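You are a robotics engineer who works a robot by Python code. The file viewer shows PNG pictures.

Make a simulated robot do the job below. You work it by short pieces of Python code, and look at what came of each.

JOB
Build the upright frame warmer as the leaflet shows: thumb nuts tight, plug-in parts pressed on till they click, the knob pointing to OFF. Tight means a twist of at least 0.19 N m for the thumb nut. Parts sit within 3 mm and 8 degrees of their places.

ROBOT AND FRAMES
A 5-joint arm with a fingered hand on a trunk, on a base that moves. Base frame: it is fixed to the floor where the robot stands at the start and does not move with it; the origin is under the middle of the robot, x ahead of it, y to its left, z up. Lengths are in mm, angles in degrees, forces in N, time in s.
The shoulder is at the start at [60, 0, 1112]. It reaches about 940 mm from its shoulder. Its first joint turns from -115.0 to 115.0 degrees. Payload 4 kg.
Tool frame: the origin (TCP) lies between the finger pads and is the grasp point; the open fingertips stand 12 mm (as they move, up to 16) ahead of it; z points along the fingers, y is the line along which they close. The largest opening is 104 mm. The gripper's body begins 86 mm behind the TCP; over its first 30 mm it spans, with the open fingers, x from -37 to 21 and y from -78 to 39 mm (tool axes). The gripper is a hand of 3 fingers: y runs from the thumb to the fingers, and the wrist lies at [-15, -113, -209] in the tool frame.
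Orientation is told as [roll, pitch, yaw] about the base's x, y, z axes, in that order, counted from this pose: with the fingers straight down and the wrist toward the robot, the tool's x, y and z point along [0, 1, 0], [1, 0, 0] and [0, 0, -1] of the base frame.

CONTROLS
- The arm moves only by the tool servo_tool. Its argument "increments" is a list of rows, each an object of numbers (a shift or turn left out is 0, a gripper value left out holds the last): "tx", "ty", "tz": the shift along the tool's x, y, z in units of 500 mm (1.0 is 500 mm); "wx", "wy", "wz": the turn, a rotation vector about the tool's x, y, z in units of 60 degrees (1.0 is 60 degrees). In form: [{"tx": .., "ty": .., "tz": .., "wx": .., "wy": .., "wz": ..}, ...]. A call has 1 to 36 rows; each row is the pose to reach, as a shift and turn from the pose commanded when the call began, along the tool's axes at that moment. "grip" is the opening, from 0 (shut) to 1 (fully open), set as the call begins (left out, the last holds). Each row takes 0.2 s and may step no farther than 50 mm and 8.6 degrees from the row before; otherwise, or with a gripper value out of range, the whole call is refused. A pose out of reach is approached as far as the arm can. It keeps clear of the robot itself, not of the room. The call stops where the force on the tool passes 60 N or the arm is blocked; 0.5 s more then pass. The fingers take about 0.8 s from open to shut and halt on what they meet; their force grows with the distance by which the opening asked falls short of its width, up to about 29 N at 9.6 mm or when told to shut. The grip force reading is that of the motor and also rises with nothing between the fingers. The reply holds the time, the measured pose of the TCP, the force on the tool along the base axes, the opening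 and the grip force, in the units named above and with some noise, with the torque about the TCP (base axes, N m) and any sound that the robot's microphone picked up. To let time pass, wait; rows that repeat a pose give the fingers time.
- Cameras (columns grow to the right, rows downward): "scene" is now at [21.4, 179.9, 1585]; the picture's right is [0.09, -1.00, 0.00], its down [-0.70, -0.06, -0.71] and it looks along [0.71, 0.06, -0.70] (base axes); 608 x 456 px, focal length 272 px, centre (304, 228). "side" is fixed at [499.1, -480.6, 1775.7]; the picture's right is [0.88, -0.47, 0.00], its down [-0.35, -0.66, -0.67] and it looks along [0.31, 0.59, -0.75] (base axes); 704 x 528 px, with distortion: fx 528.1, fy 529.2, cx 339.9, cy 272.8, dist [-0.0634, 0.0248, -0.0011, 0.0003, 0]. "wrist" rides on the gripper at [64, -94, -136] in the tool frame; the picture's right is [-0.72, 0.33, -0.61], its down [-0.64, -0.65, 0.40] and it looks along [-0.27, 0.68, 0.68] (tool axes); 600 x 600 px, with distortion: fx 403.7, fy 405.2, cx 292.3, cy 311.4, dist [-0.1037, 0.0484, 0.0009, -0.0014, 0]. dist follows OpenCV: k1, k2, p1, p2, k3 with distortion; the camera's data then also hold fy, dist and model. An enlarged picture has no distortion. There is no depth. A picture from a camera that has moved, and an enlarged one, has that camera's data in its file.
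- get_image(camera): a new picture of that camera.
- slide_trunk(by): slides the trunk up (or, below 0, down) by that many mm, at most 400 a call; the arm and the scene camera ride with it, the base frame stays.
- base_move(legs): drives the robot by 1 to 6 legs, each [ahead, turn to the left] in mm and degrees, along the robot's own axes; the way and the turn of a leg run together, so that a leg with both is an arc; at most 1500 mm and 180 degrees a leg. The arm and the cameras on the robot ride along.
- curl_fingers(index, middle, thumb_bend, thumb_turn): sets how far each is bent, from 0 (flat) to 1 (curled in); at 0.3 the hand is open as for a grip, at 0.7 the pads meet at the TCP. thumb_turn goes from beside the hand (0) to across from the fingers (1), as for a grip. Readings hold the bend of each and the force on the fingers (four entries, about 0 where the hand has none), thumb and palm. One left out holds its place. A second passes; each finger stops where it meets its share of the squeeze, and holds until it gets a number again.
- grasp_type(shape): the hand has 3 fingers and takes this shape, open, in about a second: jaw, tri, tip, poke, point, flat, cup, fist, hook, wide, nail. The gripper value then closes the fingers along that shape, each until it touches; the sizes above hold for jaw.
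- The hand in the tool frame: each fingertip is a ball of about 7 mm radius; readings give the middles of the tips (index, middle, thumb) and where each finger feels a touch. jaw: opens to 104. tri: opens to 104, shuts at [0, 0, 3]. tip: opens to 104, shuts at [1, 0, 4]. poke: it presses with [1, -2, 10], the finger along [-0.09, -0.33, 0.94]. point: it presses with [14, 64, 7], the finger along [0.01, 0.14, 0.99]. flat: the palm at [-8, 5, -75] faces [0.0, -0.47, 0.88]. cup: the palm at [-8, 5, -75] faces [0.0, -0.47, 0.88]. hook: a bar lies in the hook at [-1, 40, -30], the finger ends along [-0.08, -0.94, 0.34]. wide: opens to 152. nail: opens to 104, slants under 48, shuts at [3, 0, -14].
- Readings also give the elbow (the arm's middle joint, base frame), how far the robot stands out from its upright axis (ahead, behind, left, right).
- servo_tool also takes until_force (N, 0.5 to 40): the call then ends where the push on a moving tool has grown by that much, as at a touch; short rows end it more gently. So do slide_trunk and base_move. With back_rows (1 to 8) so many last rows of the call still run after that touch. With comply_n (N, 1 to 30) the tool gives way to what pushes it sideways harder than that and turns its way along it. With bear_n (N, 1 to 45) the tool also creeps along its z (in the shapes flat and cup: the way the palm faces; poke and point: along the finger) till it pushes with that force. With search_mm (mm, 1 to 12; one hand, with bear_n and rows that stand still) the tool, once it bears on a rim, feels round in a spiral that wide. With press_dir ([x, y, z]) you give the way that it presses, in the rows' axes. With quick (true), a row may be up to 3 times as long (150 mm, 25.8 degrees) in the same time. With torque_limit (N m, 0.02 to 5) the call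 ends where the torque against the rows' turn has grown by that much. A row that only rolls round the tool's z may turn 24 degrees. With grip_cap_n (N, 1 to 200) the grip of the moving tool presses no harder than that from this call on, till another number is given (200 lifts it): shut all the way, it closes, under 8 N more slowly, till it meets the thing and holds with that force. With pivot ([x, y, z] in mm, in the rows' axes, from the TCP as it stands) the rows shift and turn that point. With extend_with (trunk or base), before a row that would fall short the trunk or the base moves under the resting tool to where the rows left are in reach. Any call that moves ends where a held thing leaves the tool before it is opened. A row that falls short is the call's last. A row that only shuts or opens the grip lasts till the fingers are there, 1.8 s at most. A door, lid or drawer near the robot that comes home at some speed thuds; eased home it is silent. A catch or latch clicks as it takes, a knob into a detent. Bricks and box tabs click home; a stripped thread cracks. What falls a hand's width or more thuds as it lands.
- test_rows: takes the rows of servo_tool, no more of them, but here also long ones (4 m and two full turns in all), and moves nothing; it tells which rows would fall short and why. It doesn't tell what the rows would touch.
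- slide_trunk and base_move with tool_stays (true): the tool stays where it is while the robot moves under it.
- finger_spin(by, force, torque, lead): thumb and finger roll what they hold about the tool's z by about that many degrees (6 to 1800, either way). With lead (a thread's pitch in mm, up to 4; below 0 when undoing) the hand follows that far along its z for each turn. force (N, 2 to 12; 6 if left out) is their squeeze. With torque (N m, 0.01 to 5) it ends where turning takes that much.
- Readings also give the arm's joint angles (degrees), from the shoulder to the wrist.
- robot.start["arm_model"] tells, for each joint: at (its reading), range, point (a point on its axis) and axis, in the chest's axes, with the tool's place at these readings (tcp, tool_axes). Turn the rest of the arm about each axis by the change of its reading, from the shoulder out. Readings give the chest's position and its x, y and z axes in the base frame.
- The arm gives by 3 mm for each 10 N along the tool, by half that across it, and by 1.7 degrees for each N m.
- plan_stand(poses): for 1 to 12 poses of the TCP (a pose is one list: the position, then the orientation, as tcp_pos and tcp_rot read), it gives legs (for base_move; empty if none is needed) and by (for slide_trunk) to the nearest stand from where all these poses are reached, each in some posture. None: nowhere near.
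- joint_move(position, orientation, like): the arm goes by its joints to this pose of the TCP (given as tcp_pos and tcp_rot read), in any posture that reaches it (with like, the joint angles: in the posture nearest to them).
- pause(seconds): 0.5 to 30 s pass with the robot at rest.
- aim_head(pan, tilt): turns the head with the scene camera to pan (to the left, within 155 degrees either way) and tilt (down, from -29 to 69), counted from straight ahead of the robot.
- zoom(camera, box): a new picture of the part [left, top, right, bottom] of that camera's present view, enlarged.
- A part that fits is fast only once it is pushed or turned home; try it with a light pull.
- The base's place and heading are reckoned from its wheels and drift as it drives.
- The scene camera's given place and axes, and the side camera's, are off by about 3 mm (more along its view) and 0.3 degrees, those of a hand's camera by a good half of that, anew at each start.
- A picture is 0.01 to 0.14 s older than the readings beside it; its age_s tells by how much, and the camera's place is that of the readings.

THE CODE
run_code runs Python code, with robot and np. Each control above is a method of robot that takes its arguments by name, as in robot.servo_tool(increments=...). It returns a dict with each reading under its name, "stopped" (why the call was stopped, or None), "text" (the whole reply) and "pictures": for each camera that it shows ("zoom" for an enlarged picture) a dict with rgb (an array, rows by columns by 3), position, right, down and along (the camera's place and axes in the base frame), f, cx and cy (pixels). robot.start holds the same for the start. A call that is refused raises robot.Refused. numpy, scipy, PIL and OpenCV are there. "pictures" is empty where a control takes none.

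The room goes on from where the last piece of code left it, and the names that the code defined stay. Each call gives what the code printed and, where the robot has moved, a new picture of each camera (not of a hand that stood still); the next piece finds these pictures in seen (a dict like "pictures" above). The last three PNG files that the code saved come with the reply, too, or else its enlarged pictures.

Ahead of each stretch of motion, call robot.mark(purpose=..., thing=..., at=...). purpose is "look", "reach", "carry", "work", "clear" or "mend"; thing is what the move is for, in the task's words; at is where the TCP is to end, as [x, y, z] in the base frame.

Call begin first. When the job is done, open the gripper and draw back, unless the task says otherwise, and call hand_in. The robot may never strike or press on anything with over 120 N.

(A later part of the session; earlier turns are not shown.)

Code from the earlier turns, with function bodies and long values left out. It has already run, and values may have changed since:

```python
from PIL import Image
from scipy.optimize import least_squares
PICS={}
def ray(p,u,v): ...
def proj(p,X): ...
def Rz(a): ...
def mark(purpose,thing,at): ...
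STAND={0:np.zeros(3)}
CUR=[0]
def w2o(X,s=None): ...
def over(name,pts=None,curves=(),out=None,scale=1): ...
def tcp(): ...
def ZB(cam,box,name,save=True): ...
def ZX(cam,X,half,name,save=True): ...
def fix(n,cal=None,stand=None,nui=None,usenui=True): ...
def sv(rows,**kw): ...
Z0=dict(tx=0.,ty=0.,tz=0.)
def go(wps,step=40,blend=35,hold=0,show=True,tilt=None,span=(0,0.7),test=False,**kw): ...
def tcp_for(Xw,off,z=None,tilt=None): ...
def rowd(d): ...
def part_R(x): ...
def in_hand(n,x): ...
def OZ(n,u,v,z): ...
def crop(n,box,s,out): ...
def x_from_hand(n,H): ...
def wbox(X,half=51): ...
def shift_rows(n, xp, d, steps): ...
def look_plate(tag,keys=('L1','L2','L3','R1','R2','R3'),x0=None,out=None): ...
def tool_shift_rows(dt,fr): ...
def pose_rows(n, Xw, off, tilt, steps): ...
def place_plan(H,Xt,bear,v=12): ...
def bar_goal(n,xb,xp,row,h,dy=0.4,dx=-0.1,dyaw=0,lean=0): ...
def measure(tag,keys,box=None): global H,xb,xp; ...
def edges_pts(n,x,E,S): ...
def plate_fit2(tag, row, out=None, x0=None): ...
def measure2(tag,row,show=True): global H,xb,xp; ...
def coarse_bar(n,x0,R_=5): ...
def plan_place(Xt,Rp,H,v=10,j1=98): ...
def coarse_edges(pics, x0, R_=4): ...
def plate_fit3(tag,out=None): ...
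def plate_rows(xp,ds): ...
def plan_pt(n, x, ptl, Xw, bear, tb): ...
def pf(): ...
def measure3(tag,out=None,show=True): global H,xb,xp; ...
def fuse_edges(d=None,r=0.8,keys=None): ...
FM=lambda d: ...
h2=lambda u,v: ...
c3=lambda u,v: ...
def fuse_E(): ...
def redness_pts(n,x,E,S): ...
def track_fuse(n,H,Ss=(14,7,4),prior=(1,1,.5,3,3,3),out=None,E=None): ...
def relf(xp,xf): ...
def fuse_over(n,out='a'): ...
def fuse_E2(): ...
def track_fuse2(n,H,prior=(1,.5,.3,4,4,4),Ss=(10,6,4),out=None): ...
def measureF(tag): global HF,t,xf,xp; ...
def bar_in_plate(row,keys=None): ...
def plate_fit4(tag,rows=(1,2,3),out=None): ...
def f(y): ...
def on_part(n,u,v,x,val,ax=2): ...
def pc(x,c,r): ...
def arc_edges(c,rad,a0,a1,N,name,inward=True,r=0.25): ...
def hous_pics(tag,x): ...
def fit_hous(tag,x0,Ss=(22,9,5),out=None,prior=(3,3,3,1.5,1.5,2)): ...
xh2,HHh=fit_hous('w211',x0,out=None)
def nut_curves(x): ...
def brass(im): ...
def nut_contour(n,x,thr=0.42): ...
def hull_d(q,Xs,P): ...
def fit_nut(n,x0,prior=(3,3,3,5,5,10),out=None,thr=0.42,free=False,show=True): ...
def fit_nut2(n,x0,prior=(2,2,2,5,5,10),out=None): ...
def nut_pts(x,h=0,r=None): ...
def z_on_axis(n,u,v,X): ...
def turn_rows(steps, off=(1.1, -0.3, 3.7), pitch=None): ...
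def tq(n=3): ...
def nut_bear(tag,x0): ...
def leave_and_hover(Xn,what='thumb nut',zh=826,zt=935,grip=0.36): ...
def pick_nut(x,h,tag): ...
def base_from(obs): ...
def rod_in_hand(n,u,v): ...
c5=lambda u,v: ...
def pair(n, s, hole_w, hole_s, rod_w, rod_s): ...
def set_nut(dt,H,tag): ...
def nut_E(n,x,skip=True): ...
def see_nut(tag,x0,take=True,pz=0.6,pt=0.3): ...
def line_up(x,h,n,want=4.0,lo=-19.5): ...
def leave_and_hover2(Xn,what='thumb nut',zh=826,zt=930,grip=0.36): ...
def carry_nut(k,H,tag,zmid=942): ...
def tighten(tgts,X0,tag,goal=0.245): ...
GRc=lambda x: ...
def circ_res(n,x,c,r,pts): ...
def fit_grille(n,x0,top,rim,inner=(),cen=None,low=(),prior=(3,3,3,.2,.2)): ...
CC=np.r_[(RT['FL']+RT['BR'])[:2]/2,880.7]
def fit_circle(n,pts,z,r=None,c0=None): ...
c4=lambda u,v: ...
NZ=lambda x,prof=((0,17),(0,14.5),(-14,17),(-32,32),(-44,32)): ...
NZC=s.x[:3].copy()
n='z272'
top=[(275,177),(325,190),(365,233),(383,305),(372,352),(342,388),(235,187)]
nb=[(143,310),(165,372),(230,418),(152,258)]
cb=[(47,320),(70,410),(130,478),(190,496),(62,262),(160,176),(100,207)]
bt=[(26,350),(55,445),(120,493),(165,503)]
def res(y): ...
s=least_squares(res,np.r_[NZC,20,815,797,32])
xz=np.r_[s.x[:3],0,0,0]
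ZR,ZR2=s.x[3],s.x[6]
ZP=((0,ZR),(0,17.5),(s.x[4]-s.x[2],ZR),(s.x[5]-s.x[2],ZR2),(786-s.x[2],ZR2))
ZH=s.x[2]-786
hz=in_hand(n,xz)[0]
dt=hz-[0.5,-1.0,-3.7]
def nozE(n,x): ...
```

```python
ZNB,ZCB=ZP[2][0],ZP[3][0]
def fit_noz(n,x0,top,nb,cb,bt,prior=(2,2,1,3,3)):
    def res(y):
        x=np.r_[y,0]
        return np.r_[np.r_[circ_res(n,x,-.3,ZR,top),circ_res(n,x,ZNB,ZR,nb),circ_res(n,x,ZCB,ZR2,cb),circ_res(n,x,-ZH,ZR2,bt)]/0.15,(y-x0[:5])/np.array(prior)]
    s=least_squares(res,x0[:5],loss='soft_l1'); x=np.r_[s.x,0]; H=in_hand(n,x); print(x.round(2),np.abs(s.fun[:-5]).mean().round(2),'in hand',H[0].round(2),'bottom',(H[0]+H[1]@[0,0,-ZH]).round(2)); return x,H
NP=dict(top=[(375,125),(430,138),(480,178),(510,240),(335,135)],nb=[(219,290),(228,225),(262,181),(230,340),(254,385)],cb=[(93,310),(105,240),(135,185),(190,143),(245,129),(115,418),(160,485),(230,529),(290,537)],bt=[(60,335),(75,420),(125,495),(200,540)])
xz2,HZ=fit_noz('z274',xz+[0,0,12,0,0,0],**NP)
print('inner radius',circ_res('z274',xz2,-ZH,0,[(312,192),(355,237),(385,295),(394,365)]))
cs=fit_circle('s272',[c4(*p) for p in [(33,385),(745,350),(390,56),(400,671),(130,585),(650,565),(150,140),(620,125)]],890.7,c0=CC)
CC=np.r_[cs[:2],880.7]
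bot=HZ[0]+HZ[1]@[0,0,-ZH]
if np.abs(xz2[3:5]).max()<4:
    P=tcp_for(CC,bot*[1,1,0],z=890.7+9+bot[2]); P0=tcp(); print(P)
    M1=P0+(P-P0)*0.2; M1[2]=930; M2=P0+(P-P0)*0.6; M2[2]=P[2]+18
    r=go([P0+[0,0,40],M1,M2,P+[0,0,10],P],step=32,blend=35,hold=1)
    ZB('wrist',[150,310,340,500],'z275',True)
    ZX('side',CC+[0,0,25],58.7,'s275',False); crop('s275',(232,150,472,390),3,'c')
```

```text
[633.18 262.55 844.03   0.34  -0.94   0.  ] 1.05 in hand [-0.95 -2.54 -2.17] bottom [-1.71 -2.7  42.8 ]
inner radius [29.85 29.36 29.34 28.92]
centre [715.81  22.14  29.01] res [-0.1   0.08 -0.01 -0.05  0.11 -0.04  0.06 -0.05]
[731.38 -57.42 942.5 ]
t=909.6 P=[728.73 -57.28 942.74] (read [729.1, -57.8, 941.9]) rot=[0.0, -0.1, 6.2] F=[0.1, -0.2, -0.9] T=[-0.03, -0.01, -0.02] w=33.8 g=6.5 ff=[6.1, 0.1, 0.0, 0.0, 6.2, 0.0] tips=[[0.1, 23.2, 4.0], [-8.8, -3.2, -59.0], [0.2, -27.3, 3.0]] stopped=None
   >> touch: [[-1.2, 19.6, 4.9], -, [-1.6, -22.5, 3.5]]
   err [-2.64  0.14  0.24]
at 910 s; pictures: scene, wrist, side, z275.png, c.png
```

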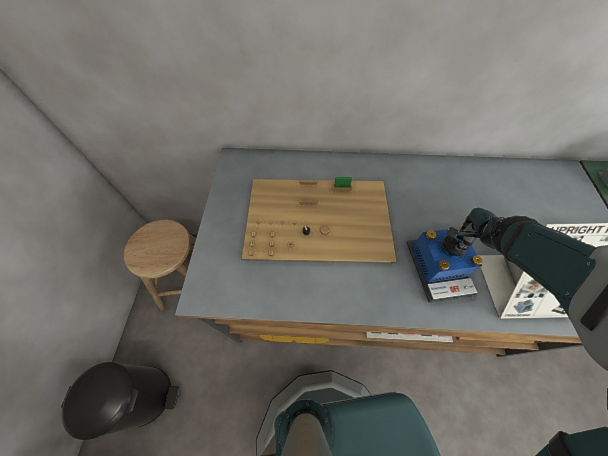

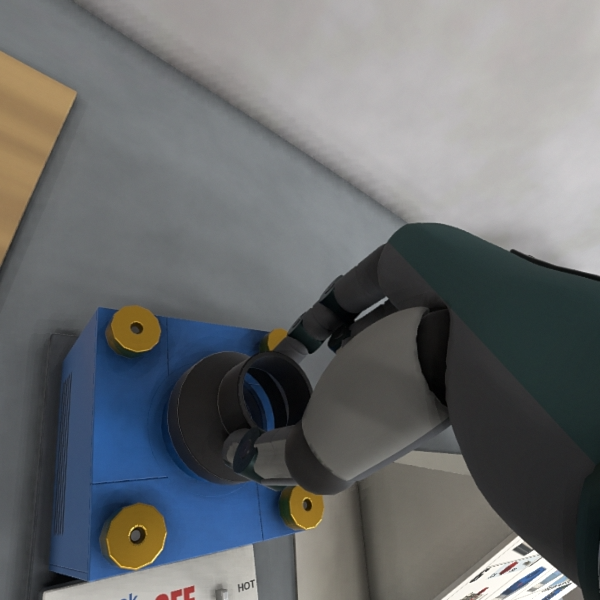

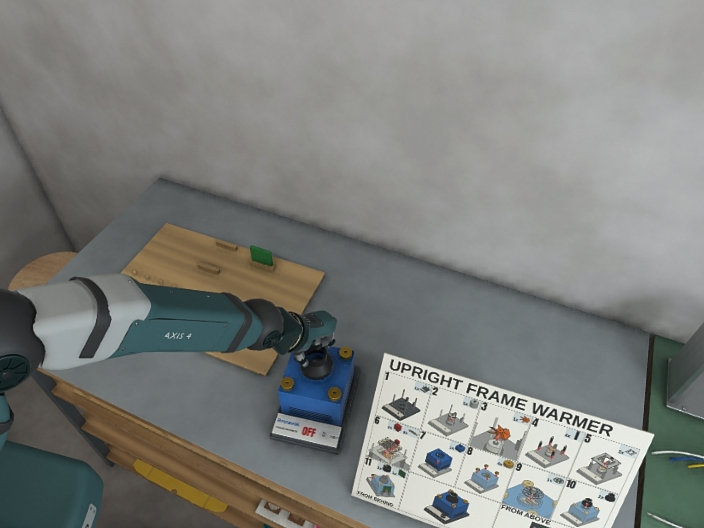

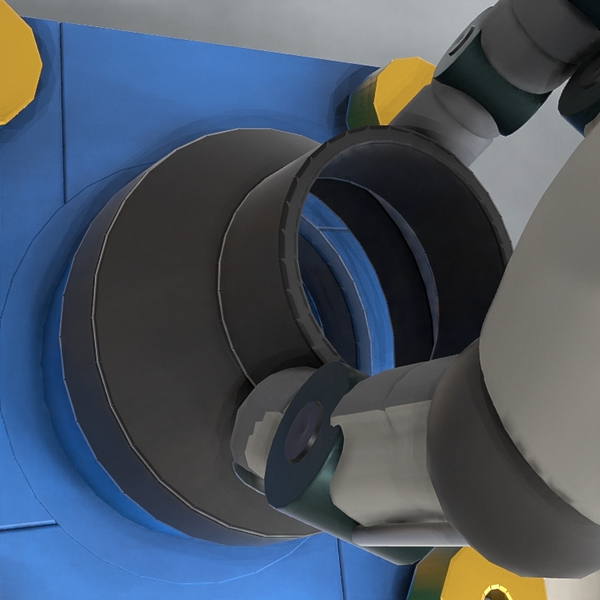

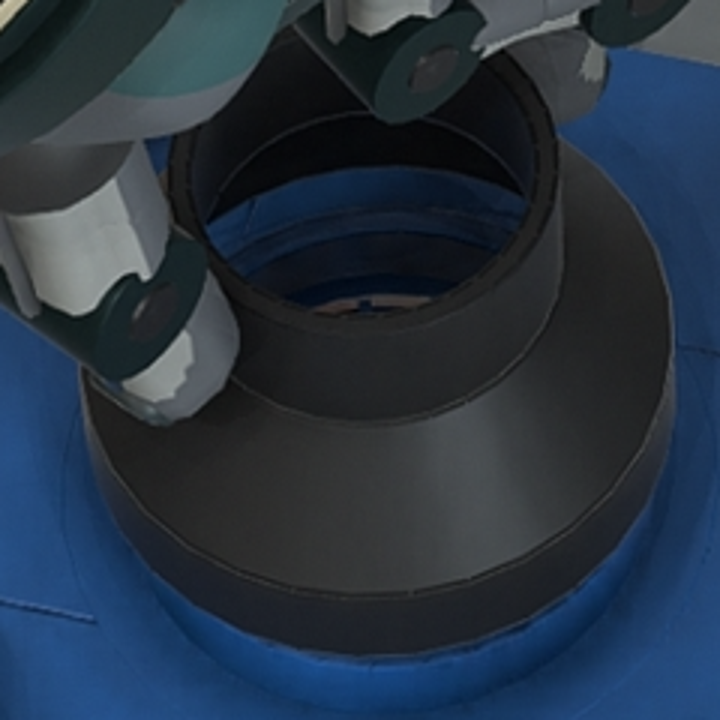

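```python
sr=fit_circle('g269',[(154,68),(100,150),(79,250),(85,320),(115,415),(160,480),(240,538),(350,563),(430,543),(498,474),(250,26),(200,40)],880.7,c0=CC)
cr=fit_circle('g269',[(196,240),(200,200),(200,290),(222,350),(262,405),(320,450),(380,464),(290,75),(340,69),(245,100),(400,85)],890.7,c0=CC)
s2=fit_circle('z275',[(65,204),(20,262),(1,345),(20,459),(57,523),(120,567),(200,584),(260,573),(300,546)],880.7,r=sr[2],c0=CC)
xz2,HZ=fit_noz('z275',x_from_hand('z275',HZ),**NP)
b=xz2[:3]+part_R(xz2)@[0,0,-ZH]; print('nozzle bottom',b,'collar',s2[:2]+cr[:2]-sr[:2])
c3=lambda u,v:((u+.5)/3-.5+232,(v+.5)/3-.5+150)
for z in (b[2]-1,b[2],b[2]+1):
    print(z); fit_circle('s275',[c3(*p) for p in [(81,390),(672,350),(370,594),(180,540),(570,535),(640,215)]],z+12.5,c0=CC)
print(CC)
```

```text
centre [715.2   21.49  36.1 ] res [ 0.27 -0.15 -0.15 -0.17  0.23  0.24 -0.2  -0.16  0.26 -0.11 -0.1   0.04]
centre [714.77  21.57  25.68] res [-0.2  -0.37  0.1   0.1  -0.04  0.15 -0.06  0.13 -0.06  0.38 -0.13]
centre [715.68  20.89  25.  ] res [ 0.1   0.29 -0.28 -0.23  0.31 -0.07 -0.08  0.29 -0.08]
[713.06  22.76 945.     0.37  -1.     0.  ] 1.06 in hand [-0.92 -2.62 -2.27] bottom [-1.7  -2.73 42.7 ]
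nozzle bottom [713.35  21.97 900.03] collar [715.24  20.97]
899.0323514486673
centre [714.89  21.52  31.84] res [ 0.06 -0.17 -0.38  0.07  0.42  0.  ]
900.0323514486673
centre [714.64  20.94  31.8 ] res [ 0.06 -0.17 -0.38  0.07  0.42  0.  ]
901.0323514486673
centre [714.39  20.36  31.77] res [ 0.06 -0.17 -0.38  0.07  0.42  0.  ]
[715.81  22.14 880.7 ]
at 910 s; pictures: none, as the robot has not moved
```

```python
d=Rz(STAND[CUR[0]][2]).T@np.array([0.8,-0.15,0])
r=sv([rowd(d+[0,0,-z]) for z in (2.5,5,6.5,7.5,8.5,9.5,10.5,12,13.5,15,16,17,18)],until_force=3)
ZB('wrist',[150,310,340,500],'z276',True)
ZX('side',CC+[0,0,25],58.7,'s276',False); crop('s276',(232,150,472,390),3,'c')
```

```text
t=911.4 P=[732.07 -57.13 935.36] (read [731.4, -56.6, 933.7]) rot=[-0.1, -0.1, 6.2] F=[0.0, -0.3, 0.6] T=[0.03, 0.02, -0.01] w=35.0 g=9.6 ff=[9.1, 0.0, 0.0, 0.0, 8.9, 0.0] tips=[[0.1, 22.7, 4.3], [-8.8, -3.2, -59.0], [0.2, -27.3, 3.0]] stopped=stopped in row 7: the force on the tool changed by as much as was asked; the commanded pose now lies on the row's line, as far along as the tool got
   >> touch: [[-1.0, 18.5, 3.8], -, [-1.0, -21.7, 3.3]]
   >> stopped in row 7: the force on the tool changed by as much as was asked; the commanded pose now lies on the row's line, as far along as the tool got
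at 911 s; pictures: scene, wrist, side, z276.png, c.png
```

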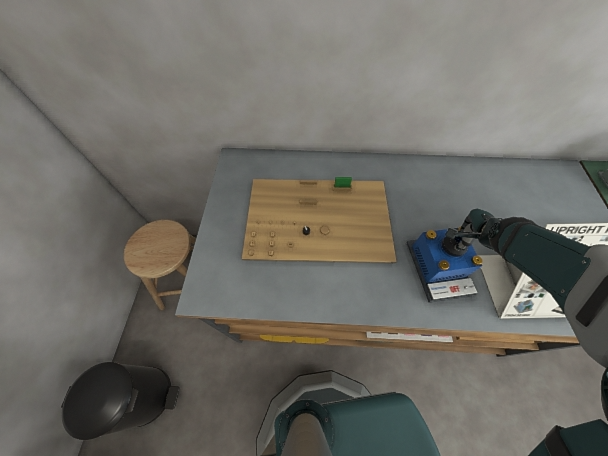

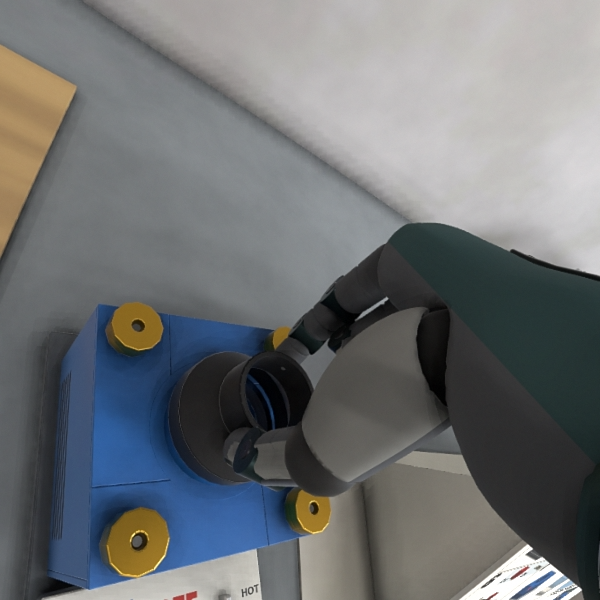

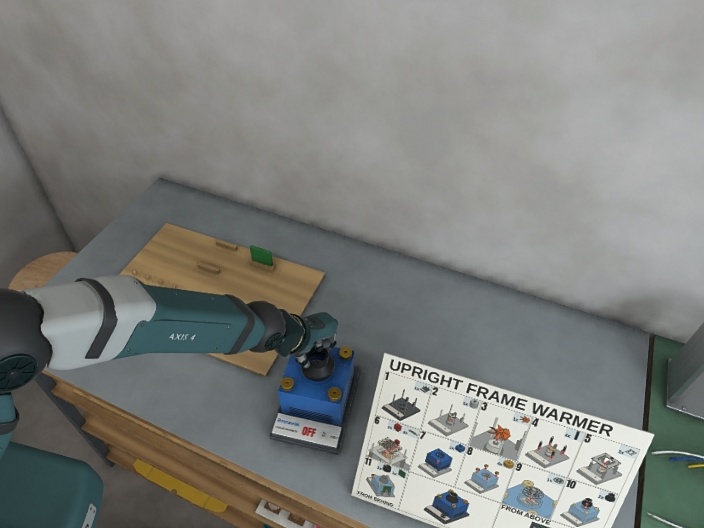

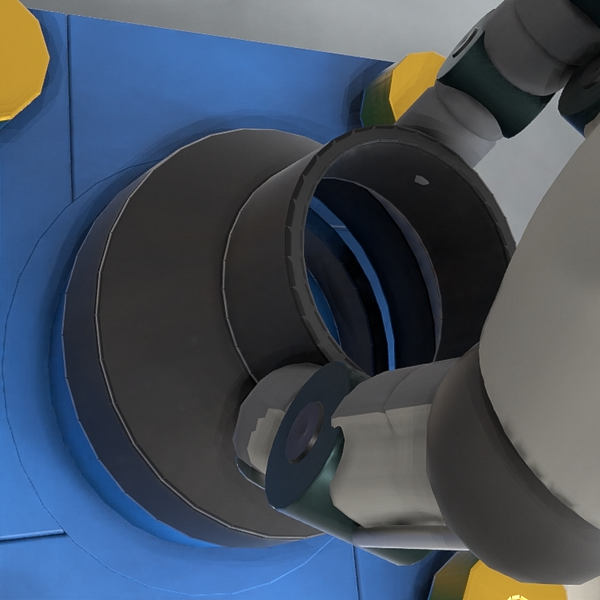

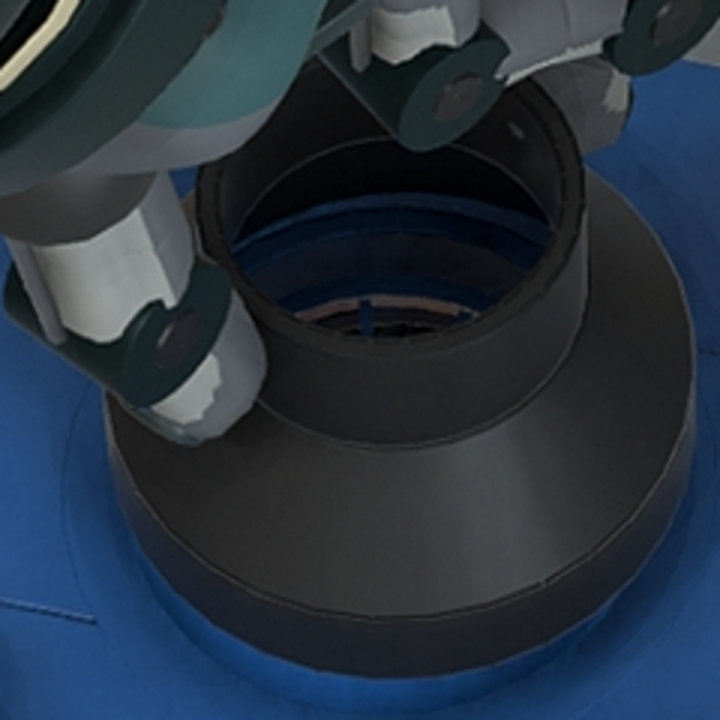

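```python
NP2=dict(top=[(380,125),(435,138),(486,180),(515,243),(340,136)],nb=[(223,290),(232,226),(266,181),(234,340),(257,383)],cb=[(96,310),(108,240),(138,185),(192,143),(247,129),(117,417),(162,485),(232,529),(292,537)],bt=[(62,335),(77,420),(127,496),(202,541)])
xz3,HZ3=fit_noz('z276',x_from_hand('z276',HZ),**NP2,prior=(2,2,.3,3,3))
b=xz3[:3]+part_R(xz3)@[0,0,-ZH]; print('bottom',b)
o,dv=ray(fix('z276'),*proj(fix('z276'),b)); b2=o+dv*(890.7+(PICS['z276']['tcp'][2]-934.5)-o[2])/dv[2]; print('bottom on rim height',b2)
dz=PICS['z276']['tcp'][2]-934.5
s2=fit_circle('z276',[(74,198),(26,262),(4,345),(22,462),(64,533),(125,576),(215,596),(275,584),(320,552)],880.7+dz,r=sr[2],c0=CC)
s3=fit_circle('z276',[(322,213),(348,240),(372,282),(385,330),(388,365)],890.7+dz,r=29,c0=CC)
ss=fit_circle('s276',[c3(*p) for p in [(103,415),(696,375),(390,618),(200,563),(590,560),(660,237)]],890.7+12.5,c0=CC)
print('wrist shift',s2[:2]-[.2,0]-b2[:2],s3[:2]-b2[:2],'side shift',CC[:2]-ss[:2])
```

```text
[716.64  22.83 938.07  -0.14  -0.57   0.  ] 1.14 in hand [-1.44 -2.45 -2.73] bottom [-1.77 -2.87 42.24]
bottom [716.53  22.39 893.1 ]
bottom on rim height [717.44  22.01 891.56]
centre [715.74  21.48  25.  ] res [ 0.14  0.03 -0.09 -0.08  0.24 -0.18 -0.09  0.3  -0.06]
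centre [716.19  22.44  25.  ] res [-0.14  0.11  0.13 -0.07 -0.04]
centre [717.74  22.58  32.12] res [ 0.07  0.02 -0.42  0.11  0.34 -0.12]
wrist shift [-1.9  -0.53] [-1.25  0.43] side shift [-1.93 -0.44]
at 911 s; pictures: none, as the robot has not moved
```

```python
d=Rz(STAND[CUR[0]][2]).T@np.array([-1.8,-0.3,0])
r=sv([rowd(d*a) for a in (0.4,0.7,0.9,1,1,1,1,1,1,1)],bear_n=2.5)
ZB('wrist',[150,310,340,500],'z277',True)
ZX('side',CC+[0,0,25],58.7,'s277',False); crop('s277',(232,150,472,390),3,'c')
```

```text
t=913.7 P=[730.02 -57.94 929.7 ] (read [730.2, -57.6, 929.6]) rot=[-0.1, -0.1, 6.2] F=[0.3, -0.4, 0.3] T=[-0.03, -0.05, -0.03] w=33.6 g=6.8 ff=[6.3, 0.0, 0.1, 0.0, 6.4, 0.0] tips=[[0.2, 23.9, 4.0], [-9.1, -1.2, -58.9], [0.2, -27.3, 3.0]] stopped=None
   >> mean force: [0.09, -0.03, -0.32]
   >> touch: [[-1.3, 20.7, 3.2], -, [-0.7, -20.5, 2.4]]
at 914 s; pictures: scene, wrist, side, z277.png, c.png
```

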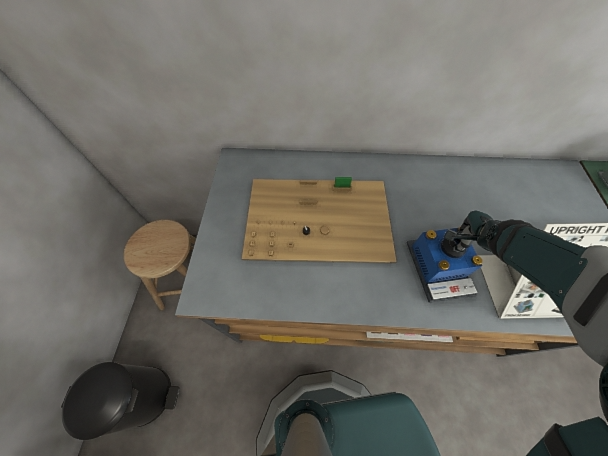

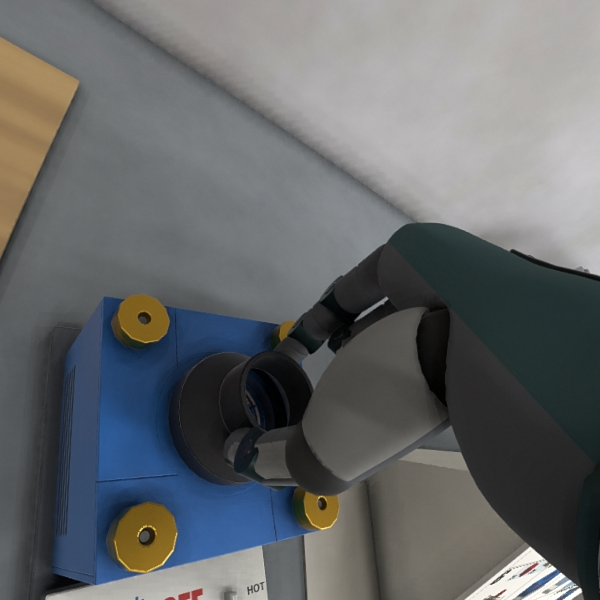

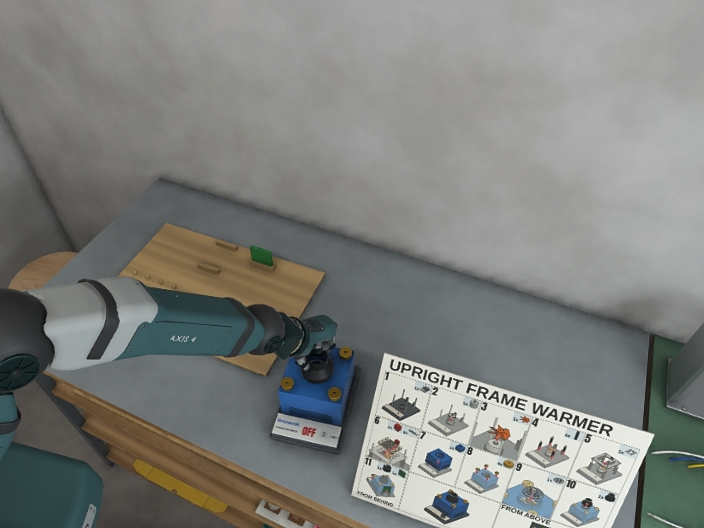

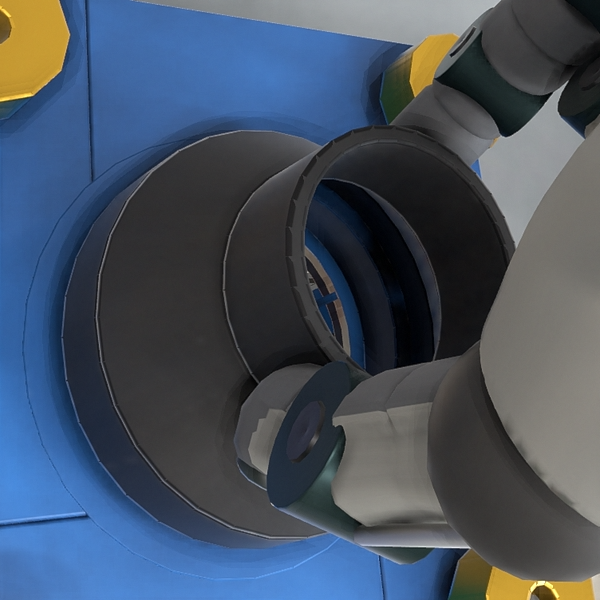

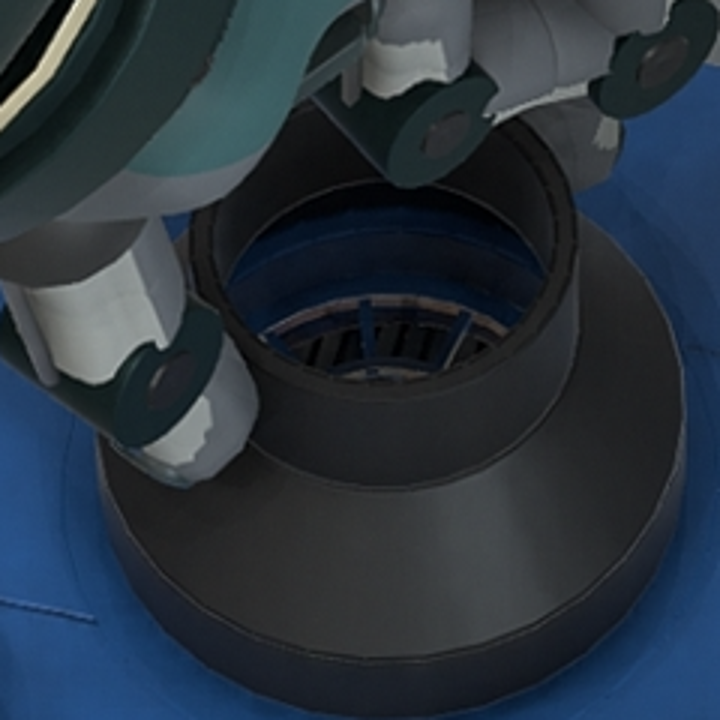

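```python
mark('work','nozzle',tcp()-[0,0,4.5])
r=sv([rowd([0,0,-z]) for z in (1.2,2.4,3.4,4.2,5,5.8,6.5,7,7,7)])
ZB('wrist',[150,310,340,500],'z278',True)
ZX('side',CC+[0,0,25],58.7,'s278',False); crop('s278',(232,170,472,410),3,'c')
```

```text
t=916.1 P=[729.48 -58.41 924.75] (read [729.7, -56.7, 925.7]) rot=[0.0, -0.2, 6.2] F=[-0.3, 0.3, 5.0] T=[-0.02, 0.02, 0.0] w=34.1 g=15.3 ff=[13.6, 0.1, 0.0, 0.0, 14.8, 0.0] tips=[[-0.3, 22.0, 3.8], [-9.1, -1.2, -58.9], [0.2, -27.3, 3.0]] stopped=None
   >> mean force: [-1.15, 0.61, 4.42]
   >> touch: [[-0.9, 19.0, 3.9], -, [-1.4, -22.3, 3.4]]
   >> heard: snap
at 916 s; pictures: scene, wrist, side, z278.png, c.png
```

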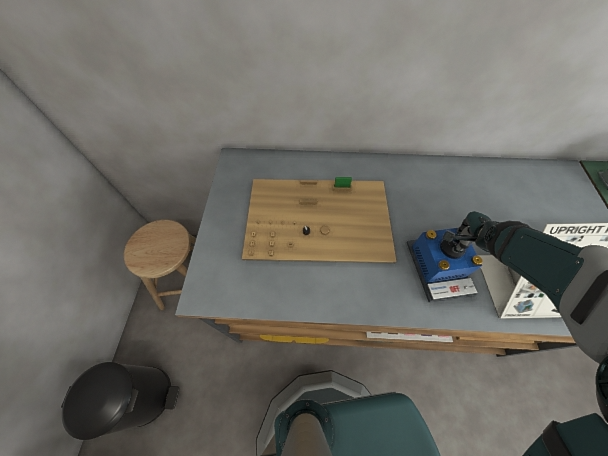

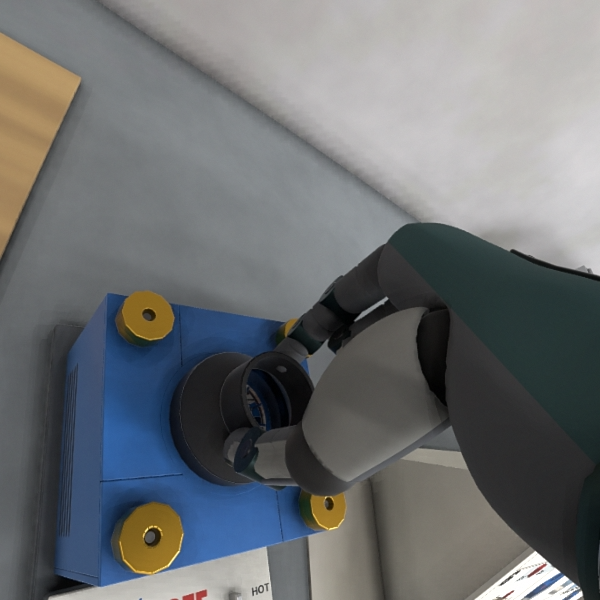

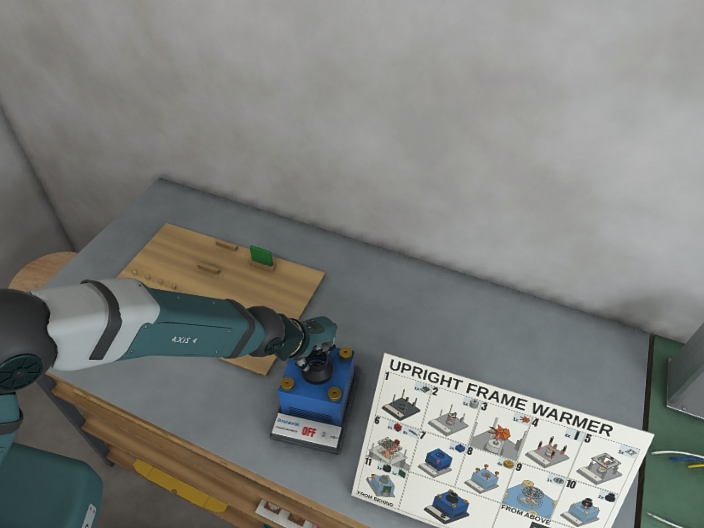

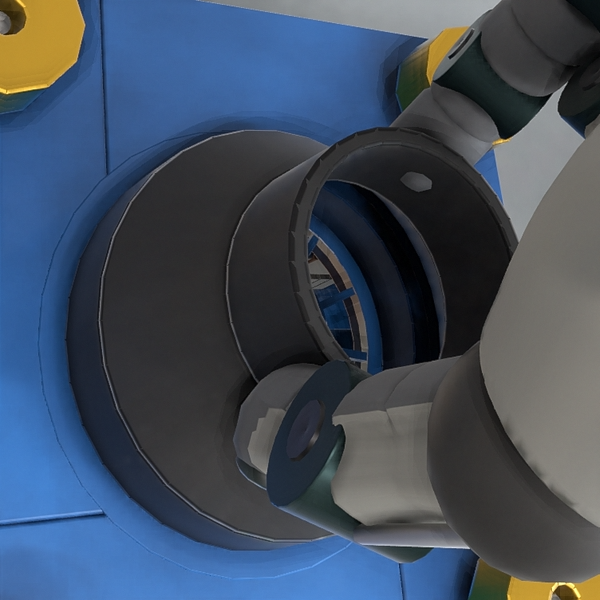

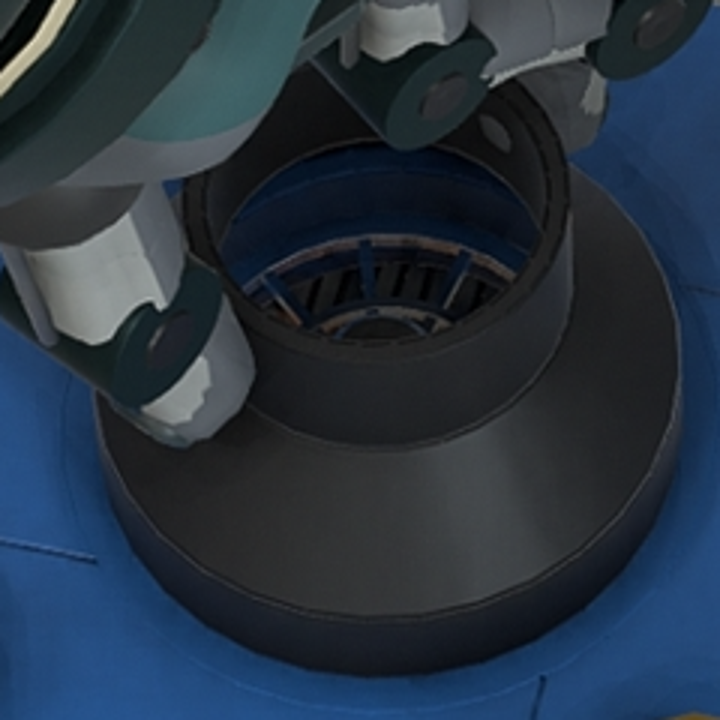

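```python
r=sv([rowd([0,0,z]) for z in (1.2,2.2,3.1,3.1,3.1)])
# ledge depth from the early close-up of the collar
n='w208col'; xo=np.array(xh2,float)
def ring_z(n,pts,r,x0):
    s=least_squares(lambda y:[np.linalg.norm(OZ(n,*p,y[0])[:2]-x0[:2])-r for p in pts],[x0[2]]); return s.x[0].round(2),s.fun.round(2)
ctop=[(137,215),(150,290),(215,395),(300,455),(380,476),(450,455),(495,370),(470,255),(390,155),(290,96),(200,88),(150,135)]
cc=fit_circle(n,ctop,xo[2]+10,c0=xo)
print('ledge',ring_z(n,[(180,133),(260,145),(350,205),(420,300),(447,390)],cc[2],np.r_[cc[:2],xo[2]]),'housing top',xo[2])
# grille height under the press, wrist picture, and after release, side picture
cg=fit_circle('g270',[(193,240),(198,190),(200,290),(222,347),(262,400),(320,443),(380,455),(290,64),(340,59),(240,92),(400,76)],890.7,c0=CC)
for z in (882,883,884):
    a=fit_circle('g270',[(265,111),(215,150),(340,110),(385,140),(240,128)],z,r=22.25,c0=cg)[:2]-cg[:2]
    b=OZ('s272',*c4(385,413),z)[:2]-CC[:2]; print(z,'wrist offset',a.round(2),'side offset',b.round(2))
```

```text
t=917.2 P=[729.08 -58.28 925.06] (read [729.3, -56.6, 926.0]) rot=[0.0, -0.1, 6.2] F=[-1.4, -1.4, 0.6] T=[0.02, 0.04, -0.01] w=35.3 g=6.5 ff=[7.0, 0.0, 0.1, 0.0, 7.0, 0.1] tips=[[0.0, 22.3, 3.3], [-9.1, -1.2, -58.9], [0.2, -27.3, 3.0]] stopped=None
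   >> mean force: [-0.24, -0.01, 0.96]
   >> touch: [[-0.8, 18.5, 3.7], -, [-0.6, -21.6, 3.4]]
centre [632.16 463.92  25.98] res [-0.58  0.07  0.53  0.   -0.18 -0.33  0.15  0.41 -0.34 -0.29  0.6  -0.05]
ledge (np.float64(873.67), array([-0.  , -0.08, -0.36, -0.04,  0.69])) housing top 873.9826386155095
centre [714.41  21.64  25.8 ] res [-0.15 -0.49  0.03  0.16  0.07  0.19 -0.17  0.15 -0.04  0.38 -0.12]
centre [713.7   21.74  25.  ] res [ 0.32 -0.2   0.49 -0.51 -0.25]
882 wrist offset [-0.7  0.1] side offset [-0.41  0.39]
centre [712.92  21.87  25.  ] res [ 0.33 -0.22  0.5  -0.52 -0.25]
883 wrist offset [-1.49  0.23] side offset [-0.65 -0.17]
centre [712.13  22.    25.  ] res [ 0.34 -0.23  0.51 -0.53 -0.25]
884 wrist offset [-2.28  0.36] side offset [-0.89 -0.73]
at 917 s; pictures: scene, wrist, side
```

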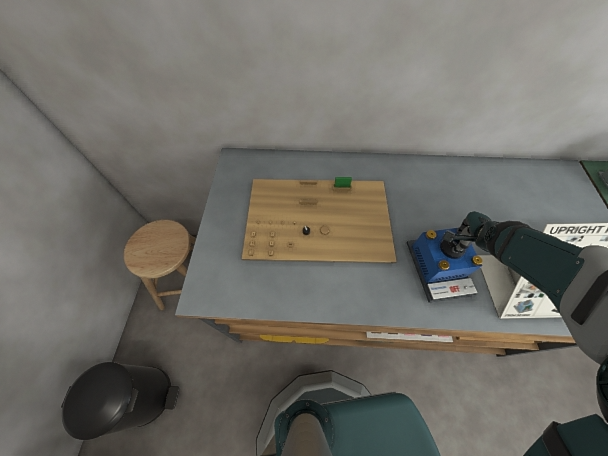

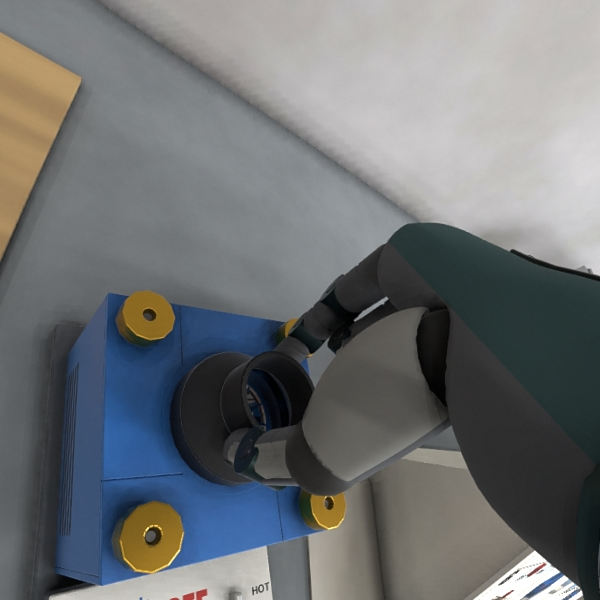

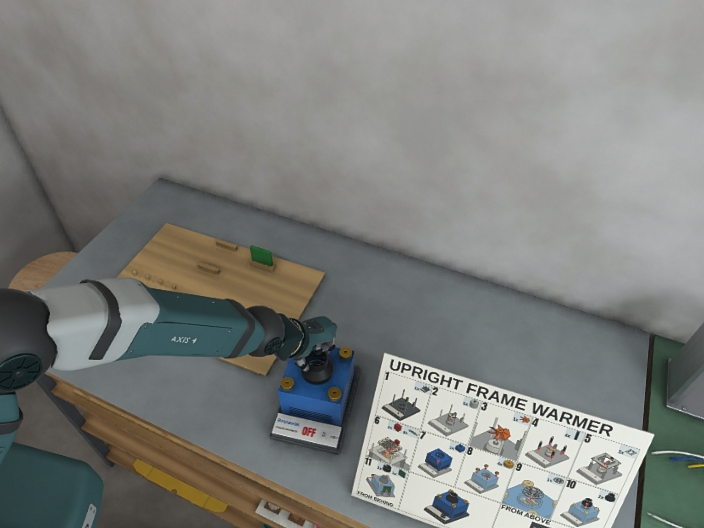

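```python
r=sv([rowd([0,0,z]) for z in (0.9,1.7,2.3,2.3,2.3)])
ZX('side',CC+[0,0,25],58.7,'s279',False); crop('s279',(232,170,472,410),3,'c')
```

```text
t=918.6 P=[728.72 -57.09 925.41] (read [729.0, -56.2, 925.4]) rot=[-0.1, -0.1, 6.2] F=[-0.5, 0.9, -3.2] T=[0.01, 0.0, 0.03] w=33.7 g=14.9 ff=[13.0, 0.0, 0.0, 0.1, 12.7, 0.1] tips=[[0.0, 22.3, 3.3], [-9.1, -1.2, -58.9], [1.2, -26.0, 3.1]] stopped=None
   >> mean force: [0.18, 0.9, -3.41]
   >> touch: [[-1.3, 18.9, 4.1], -, [-0.9, -20.8, 3.5]]
at 919 s; pictures: scene, wrist, side, c.png
```

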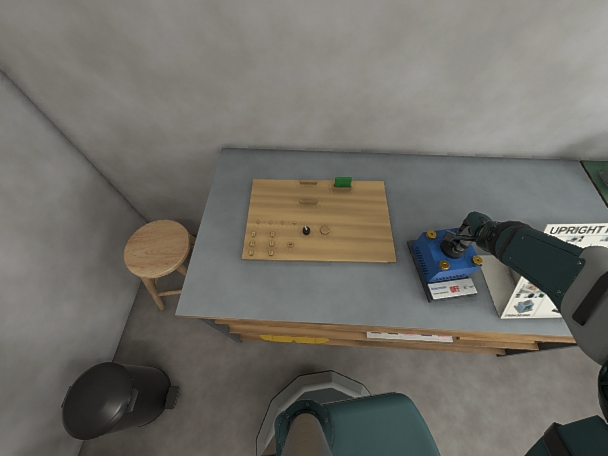

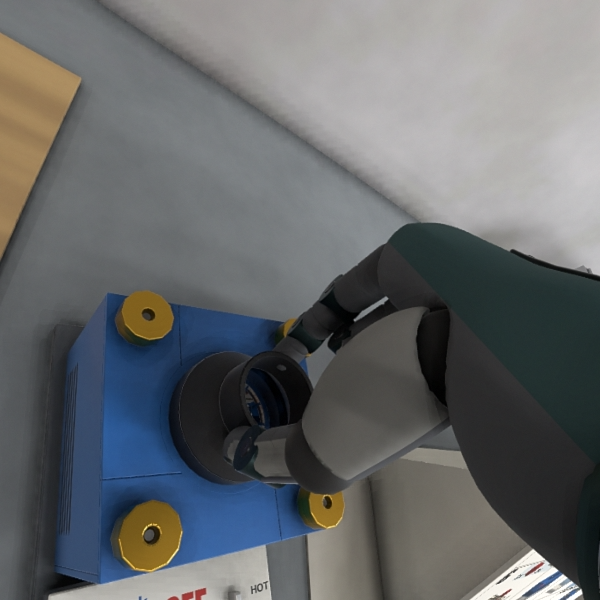

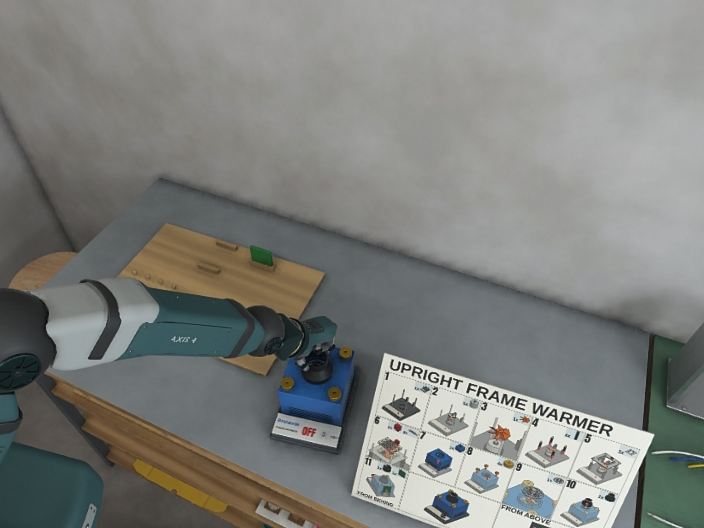

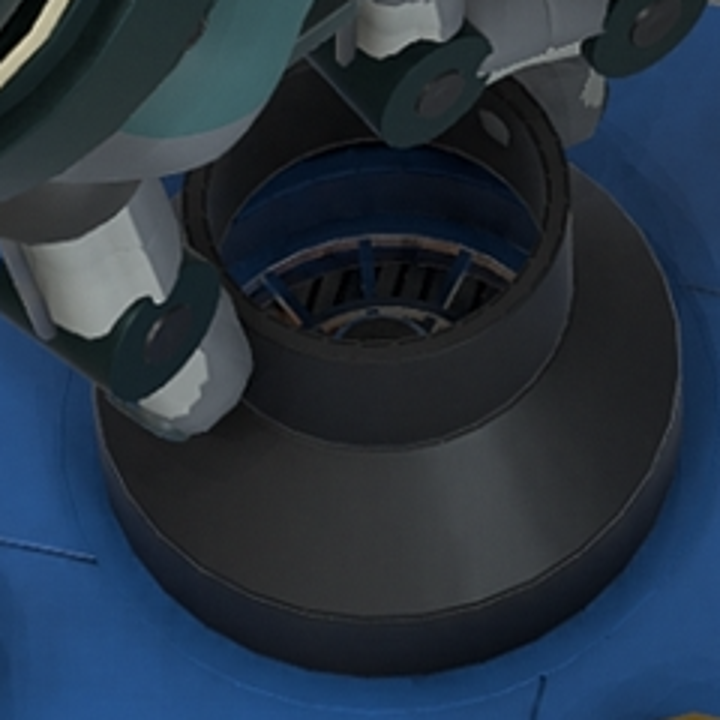

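```python
for i,n in enumerate(['s137','w156v','w207v']): Image.fromarray(PICS[n]['rgb']).save('abc'[i]+'.png'); print(n,PICS[n]['rgb'].shape,PICS[n]['f'])
print([k for k in PICS if k.startswith('s')])
```

```text
s137 (525, 704, 3) 3117.4
w156v (600, 600, 3) 963.2
w207v (600, 600, 3) 824.0
['sb1', 'sb2', 'sp1', 'sp2', 'sp3', 'sp4', 'sp5', 'sp6', 'scene0', 'side0', 's1', 'scene1', 'side1', 's6', 's21', 's22', 's23', 's27', 's30', 's34', 's46', 's47', 's48', 's52', 's53', 's55', 'sshaft', 's60', 's61', 's63', 's65', 's66', 's70', 's72', 's73', 's75', 's76', 's79', 's82', 's87', 's88', 's90', 's92', 's96', 's97', 's100', 's101', 's102', 's107', 's110', 's113', 's114', 's116', 's118', 's122', 's128', 's131', 's134', 's135_0', 's135_1', 's135_2', 'sA1', 'sA2', 's136', 's137', 's138', 'sPlate', 's140', 's142', 's144', 's157', 's158', 's176', 's192', 'sHous', 's209', 's211', 's224', 's225', 's227', 's228', 's229', 's231', 's232', 's233', 's235', 's239', 's240', 's242', 's247', 'sn248', 's249', 's251', 's254', 's255', 'sn257', 's259', 's262g', 's267', 's268', 's269', 's271n', 's272', 's275', 's276', 's277', 's278', 's279']
at 919 s; pictures: a.png, b.png, c.png
```

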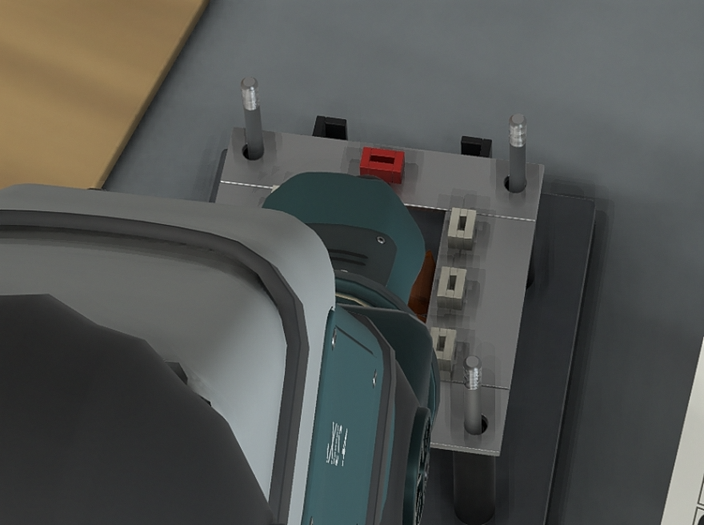

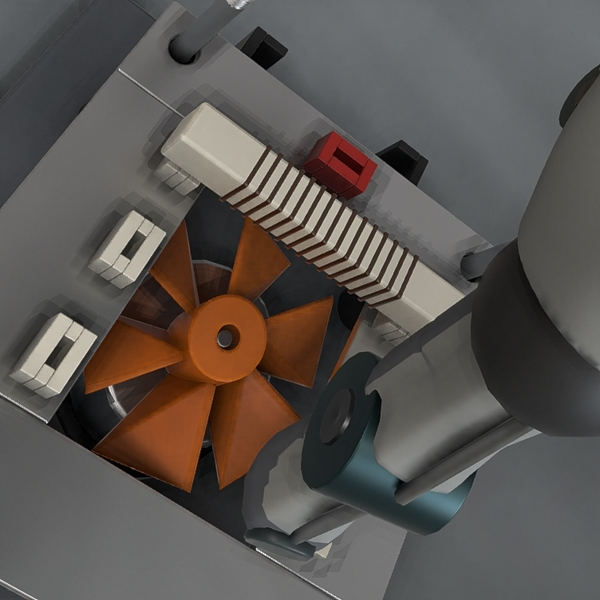

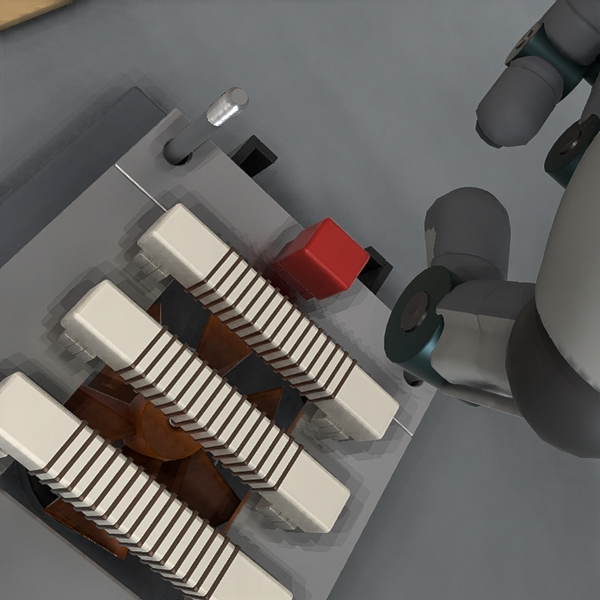

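```python
XB0=np.r_[717.84,22.6,0,0,0,52.43]; RB0=part_R(XB0)
bw0=lambda x,y,z: XB0[:3]+RB0@np.array([x,y,z],float)
cand=[]
for n,p in PICS.items():
    try:
        q=fix(n); H_,W_=p['rgb'].shape[:2]; pp=proj(q,np.array([bw0(-30,73,825),bw0(30,73,825)])); dist=(bw0(0,73,825)-q['position'])@q['along']
        if dist>0 and pp.min()>10 and pp[:,0].max()<W_-10 and pp[:,1].max()<H_-10: cand.append((round(q['f']/dist,1),n,p.get('cam'),p.get('st',{}).get('time')))
    except Exception as e: pass
cand.sort(key=lambda c:-c[0]); print(cand[:90])
```

```text
[(np.float64(9.2), 'n259', 'wrist', 869.5), (np.float64(9.2), 'n261_7', 'wrist', 874.5), (np.float64(9.2), 'n261_16', 'wrist', 877.7), (np.float64(9.1), 'n261_12', 'wrist', 876.2), (np.float64(9.1), 'n261_19', 'wrist', 879.1), (np.float64(8.5), 'w147', 'wrist', 359.6), (np.float64(8.4), 'w149', 'wrist', 360.6), (np.float64(8.4), 'w150', 'wrist', 361.6), (np.float64(8.4), 'w193F', 'wrist', 464.3), (np.float64(8.3), 'w164', 'wrist', 403.5), (np.float64(7.6), 'n224BL', 'wrist', 525.6), (np.float64(7.6), 'n258', 'wrist', 818.0), (np.float64(6.7), 'w39', 'wrist', 74.7), (np.float64(5.5), 'w12', 'wrist', 27.8), (np.float64(4.4), 'w63', 'wrist', 149.0), (np.float64(4.3), 'w151v', 'wrist', 364.1), (np.float64(3.5), 'w156v', 'wrist', 373.5), (np.float64(3.4), 'w170v', 'wrist', 413.8), (np.float64(3.2), 'w54', 'wrist', 99.7), (np.float64(3.2), 'w187v', 'wrist', 448.8), (np.float64(3.1), 'w207v', 'wrist', 484.4), (np.float64(2.8), 's22', 'side', 41.6), (np.float64(2.8), 's53', 'side', 99.7), (np.float64(2.8), 's60', 'side', 131.5), (np.float64(2.8), 's61', 'side', 137.0), (np.float64(2.8), 's63', 'side', 149.0), (np.float64(2.8), 's65', 'side', 168.3), (np.float64(2.8), 's66', 'side', 178.8), (np.float64(2.8), 's128', 'side', 322.4), (np.float64(2.8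), 's131', 'side', 324.6), (np.float64(2.8), 's134', 'side', 326.1), (np.float64(2.8), 's135_0', 'side', 328.1), (np.float64(2.8), 's135_1', 'side', 330.1), (np.float64(2.8), 's135_2', 'side', 332.1), (np.float64(2.8), 'sA1', 'side', 332.1), (np.float64(2.8), 'sA2', 'side', 333.1), (np.float64(2.8), 's136', 'side', 334.8), (np.float64(2.8), 's137', 'side', 337.8), (np.float64(2.8), 's138', 'side', 341.7), (np.float64(2.8), 'sPlate', 'side', 345.9), (np.float64(2.8), 'w215c', 'wrist', 505.0), (np.float64(2.8), 's224', 'side', 525.6), (np.float64(2.8), 's225', 'side', 528.2), (np.float64(2.8), 's227', 'side', 550.2), (np.float64(2.8), 's228', 'side', 594.9), (np.float64(2.8), 's229', 'side', 605.5), (np.float64(2.8), 's231', 'side', 611.5), (np.float64(2.8), 's232', 'side', 616.2), (np.float64(2.8), 's233', 'side', 619.1), (np.float64(2.8), 's235', 'side', 629.8), (np.float64(2.8), 's239', 'side', 649.5), (np.float64(2.8), 's240', 'side', 653.0), (np.float64(2.8), 's242', 'side', 709.5), (np.float64(2.8), 's247', 'side', 730.5), (np.float64(2.8), 'sn248', 'side', 733.4), (np.float64(2.8), 's249', 'side', 736.0), (np.float64(2.8), 's251', 'side', 789.7), (np.float64(2.8), 's254', 'side', 806.9), (np.float64(2.8), 's255', 'side', 809.6), (np.float64(2.8), 'sn257', 'side', 814.8), (np.float64(2.8), 's259', 'side', 869.5), (np.float64(2.8), 's267', 'side', 892.6), (np.float64(2.8), 's268', 'side', 893.5), (np.float64(2.8), 's269', 'side', 896.1), (np.float64(2.8), 's272', 'side', 902.0), (np.float64(2.8), 's275', 'side', 909.6), (np.float64(2.8), 's276', 'side', 911.4), (np.float64(2.8), 's277', 'side', 913.7), (np.float64(2.8), 's278', 'side', 916.1), (np.float64(2.8), 's279', 'side', 918.6), (np.float64(2.7), 'w137', 'wrist', 337.8), (np.float64(2.5), 'w10', 'wrist', 27.8),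 (np.float64(2.5), 'w127', 'wrist', 322.4), (np.float64(2.5), 'wC1', 'wrist', 332.1), (np.float64(2.5), 'w136', 'wrist', 334.8), (np.float64(2.5), 'w214c', 'wrist', 502.3), (np.float64(2.4), 'w133', 'wrist', 324.6), (np.float64(2.4), 'wC2', 'wrist', 333.1), (np.float64(2.4), 'h217', 'wrist', 510.0), (np.float64(2.4), 'n254', 'wrist', 806.9), (np.float64(2.3), 'w128', 'wrist', 322.4), (np.float64(2.3), 'w138', 'wrist', 341.7), (np.float64(2.3), 'h216', 'wrist', 507.3), (np.float64(2.0), 'h215', 'wrist', 505.0), (np.float64(1.9), 'c11', 'scene', 27.8), (np.float64(1.9), 'c15', 'scene', 29.9), (np.float64(1.9), 'c21', 'scene', 41.6), (np.float64(1.9), 'c43', 'scene', 79.7), (np.float64(1.9), 'c45', 'scene', 82.3), (np.float64(1.9), 'c53', 'scene', 99.7)]
at 919 s; pictures: none, as the robot has not moved
```

```python
def gam(n,box=None,s=1,g=0.6):
    im=PICS[n]['rgb']; im=im if box is None else im[box[1]:box[3],box[0]:box[2]]
    im=Image.fromarray(np.uint8(255*(im/255.)**g)); return im.resize((im.width*s,im.height*s),Image.BICUBIC)
gam('w39').save('a.png'); gam('w12').save('b.png')
print(proj(fix('s22'),np.array([bw0(-30,73,825),bw0(30,73,825)])))
gam('s22').save('c.png')
```

```text
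[[315.9   76.  ]
 [480.49  98.89]]
at 919 s; pictures: a.png, b.png, c.png
```

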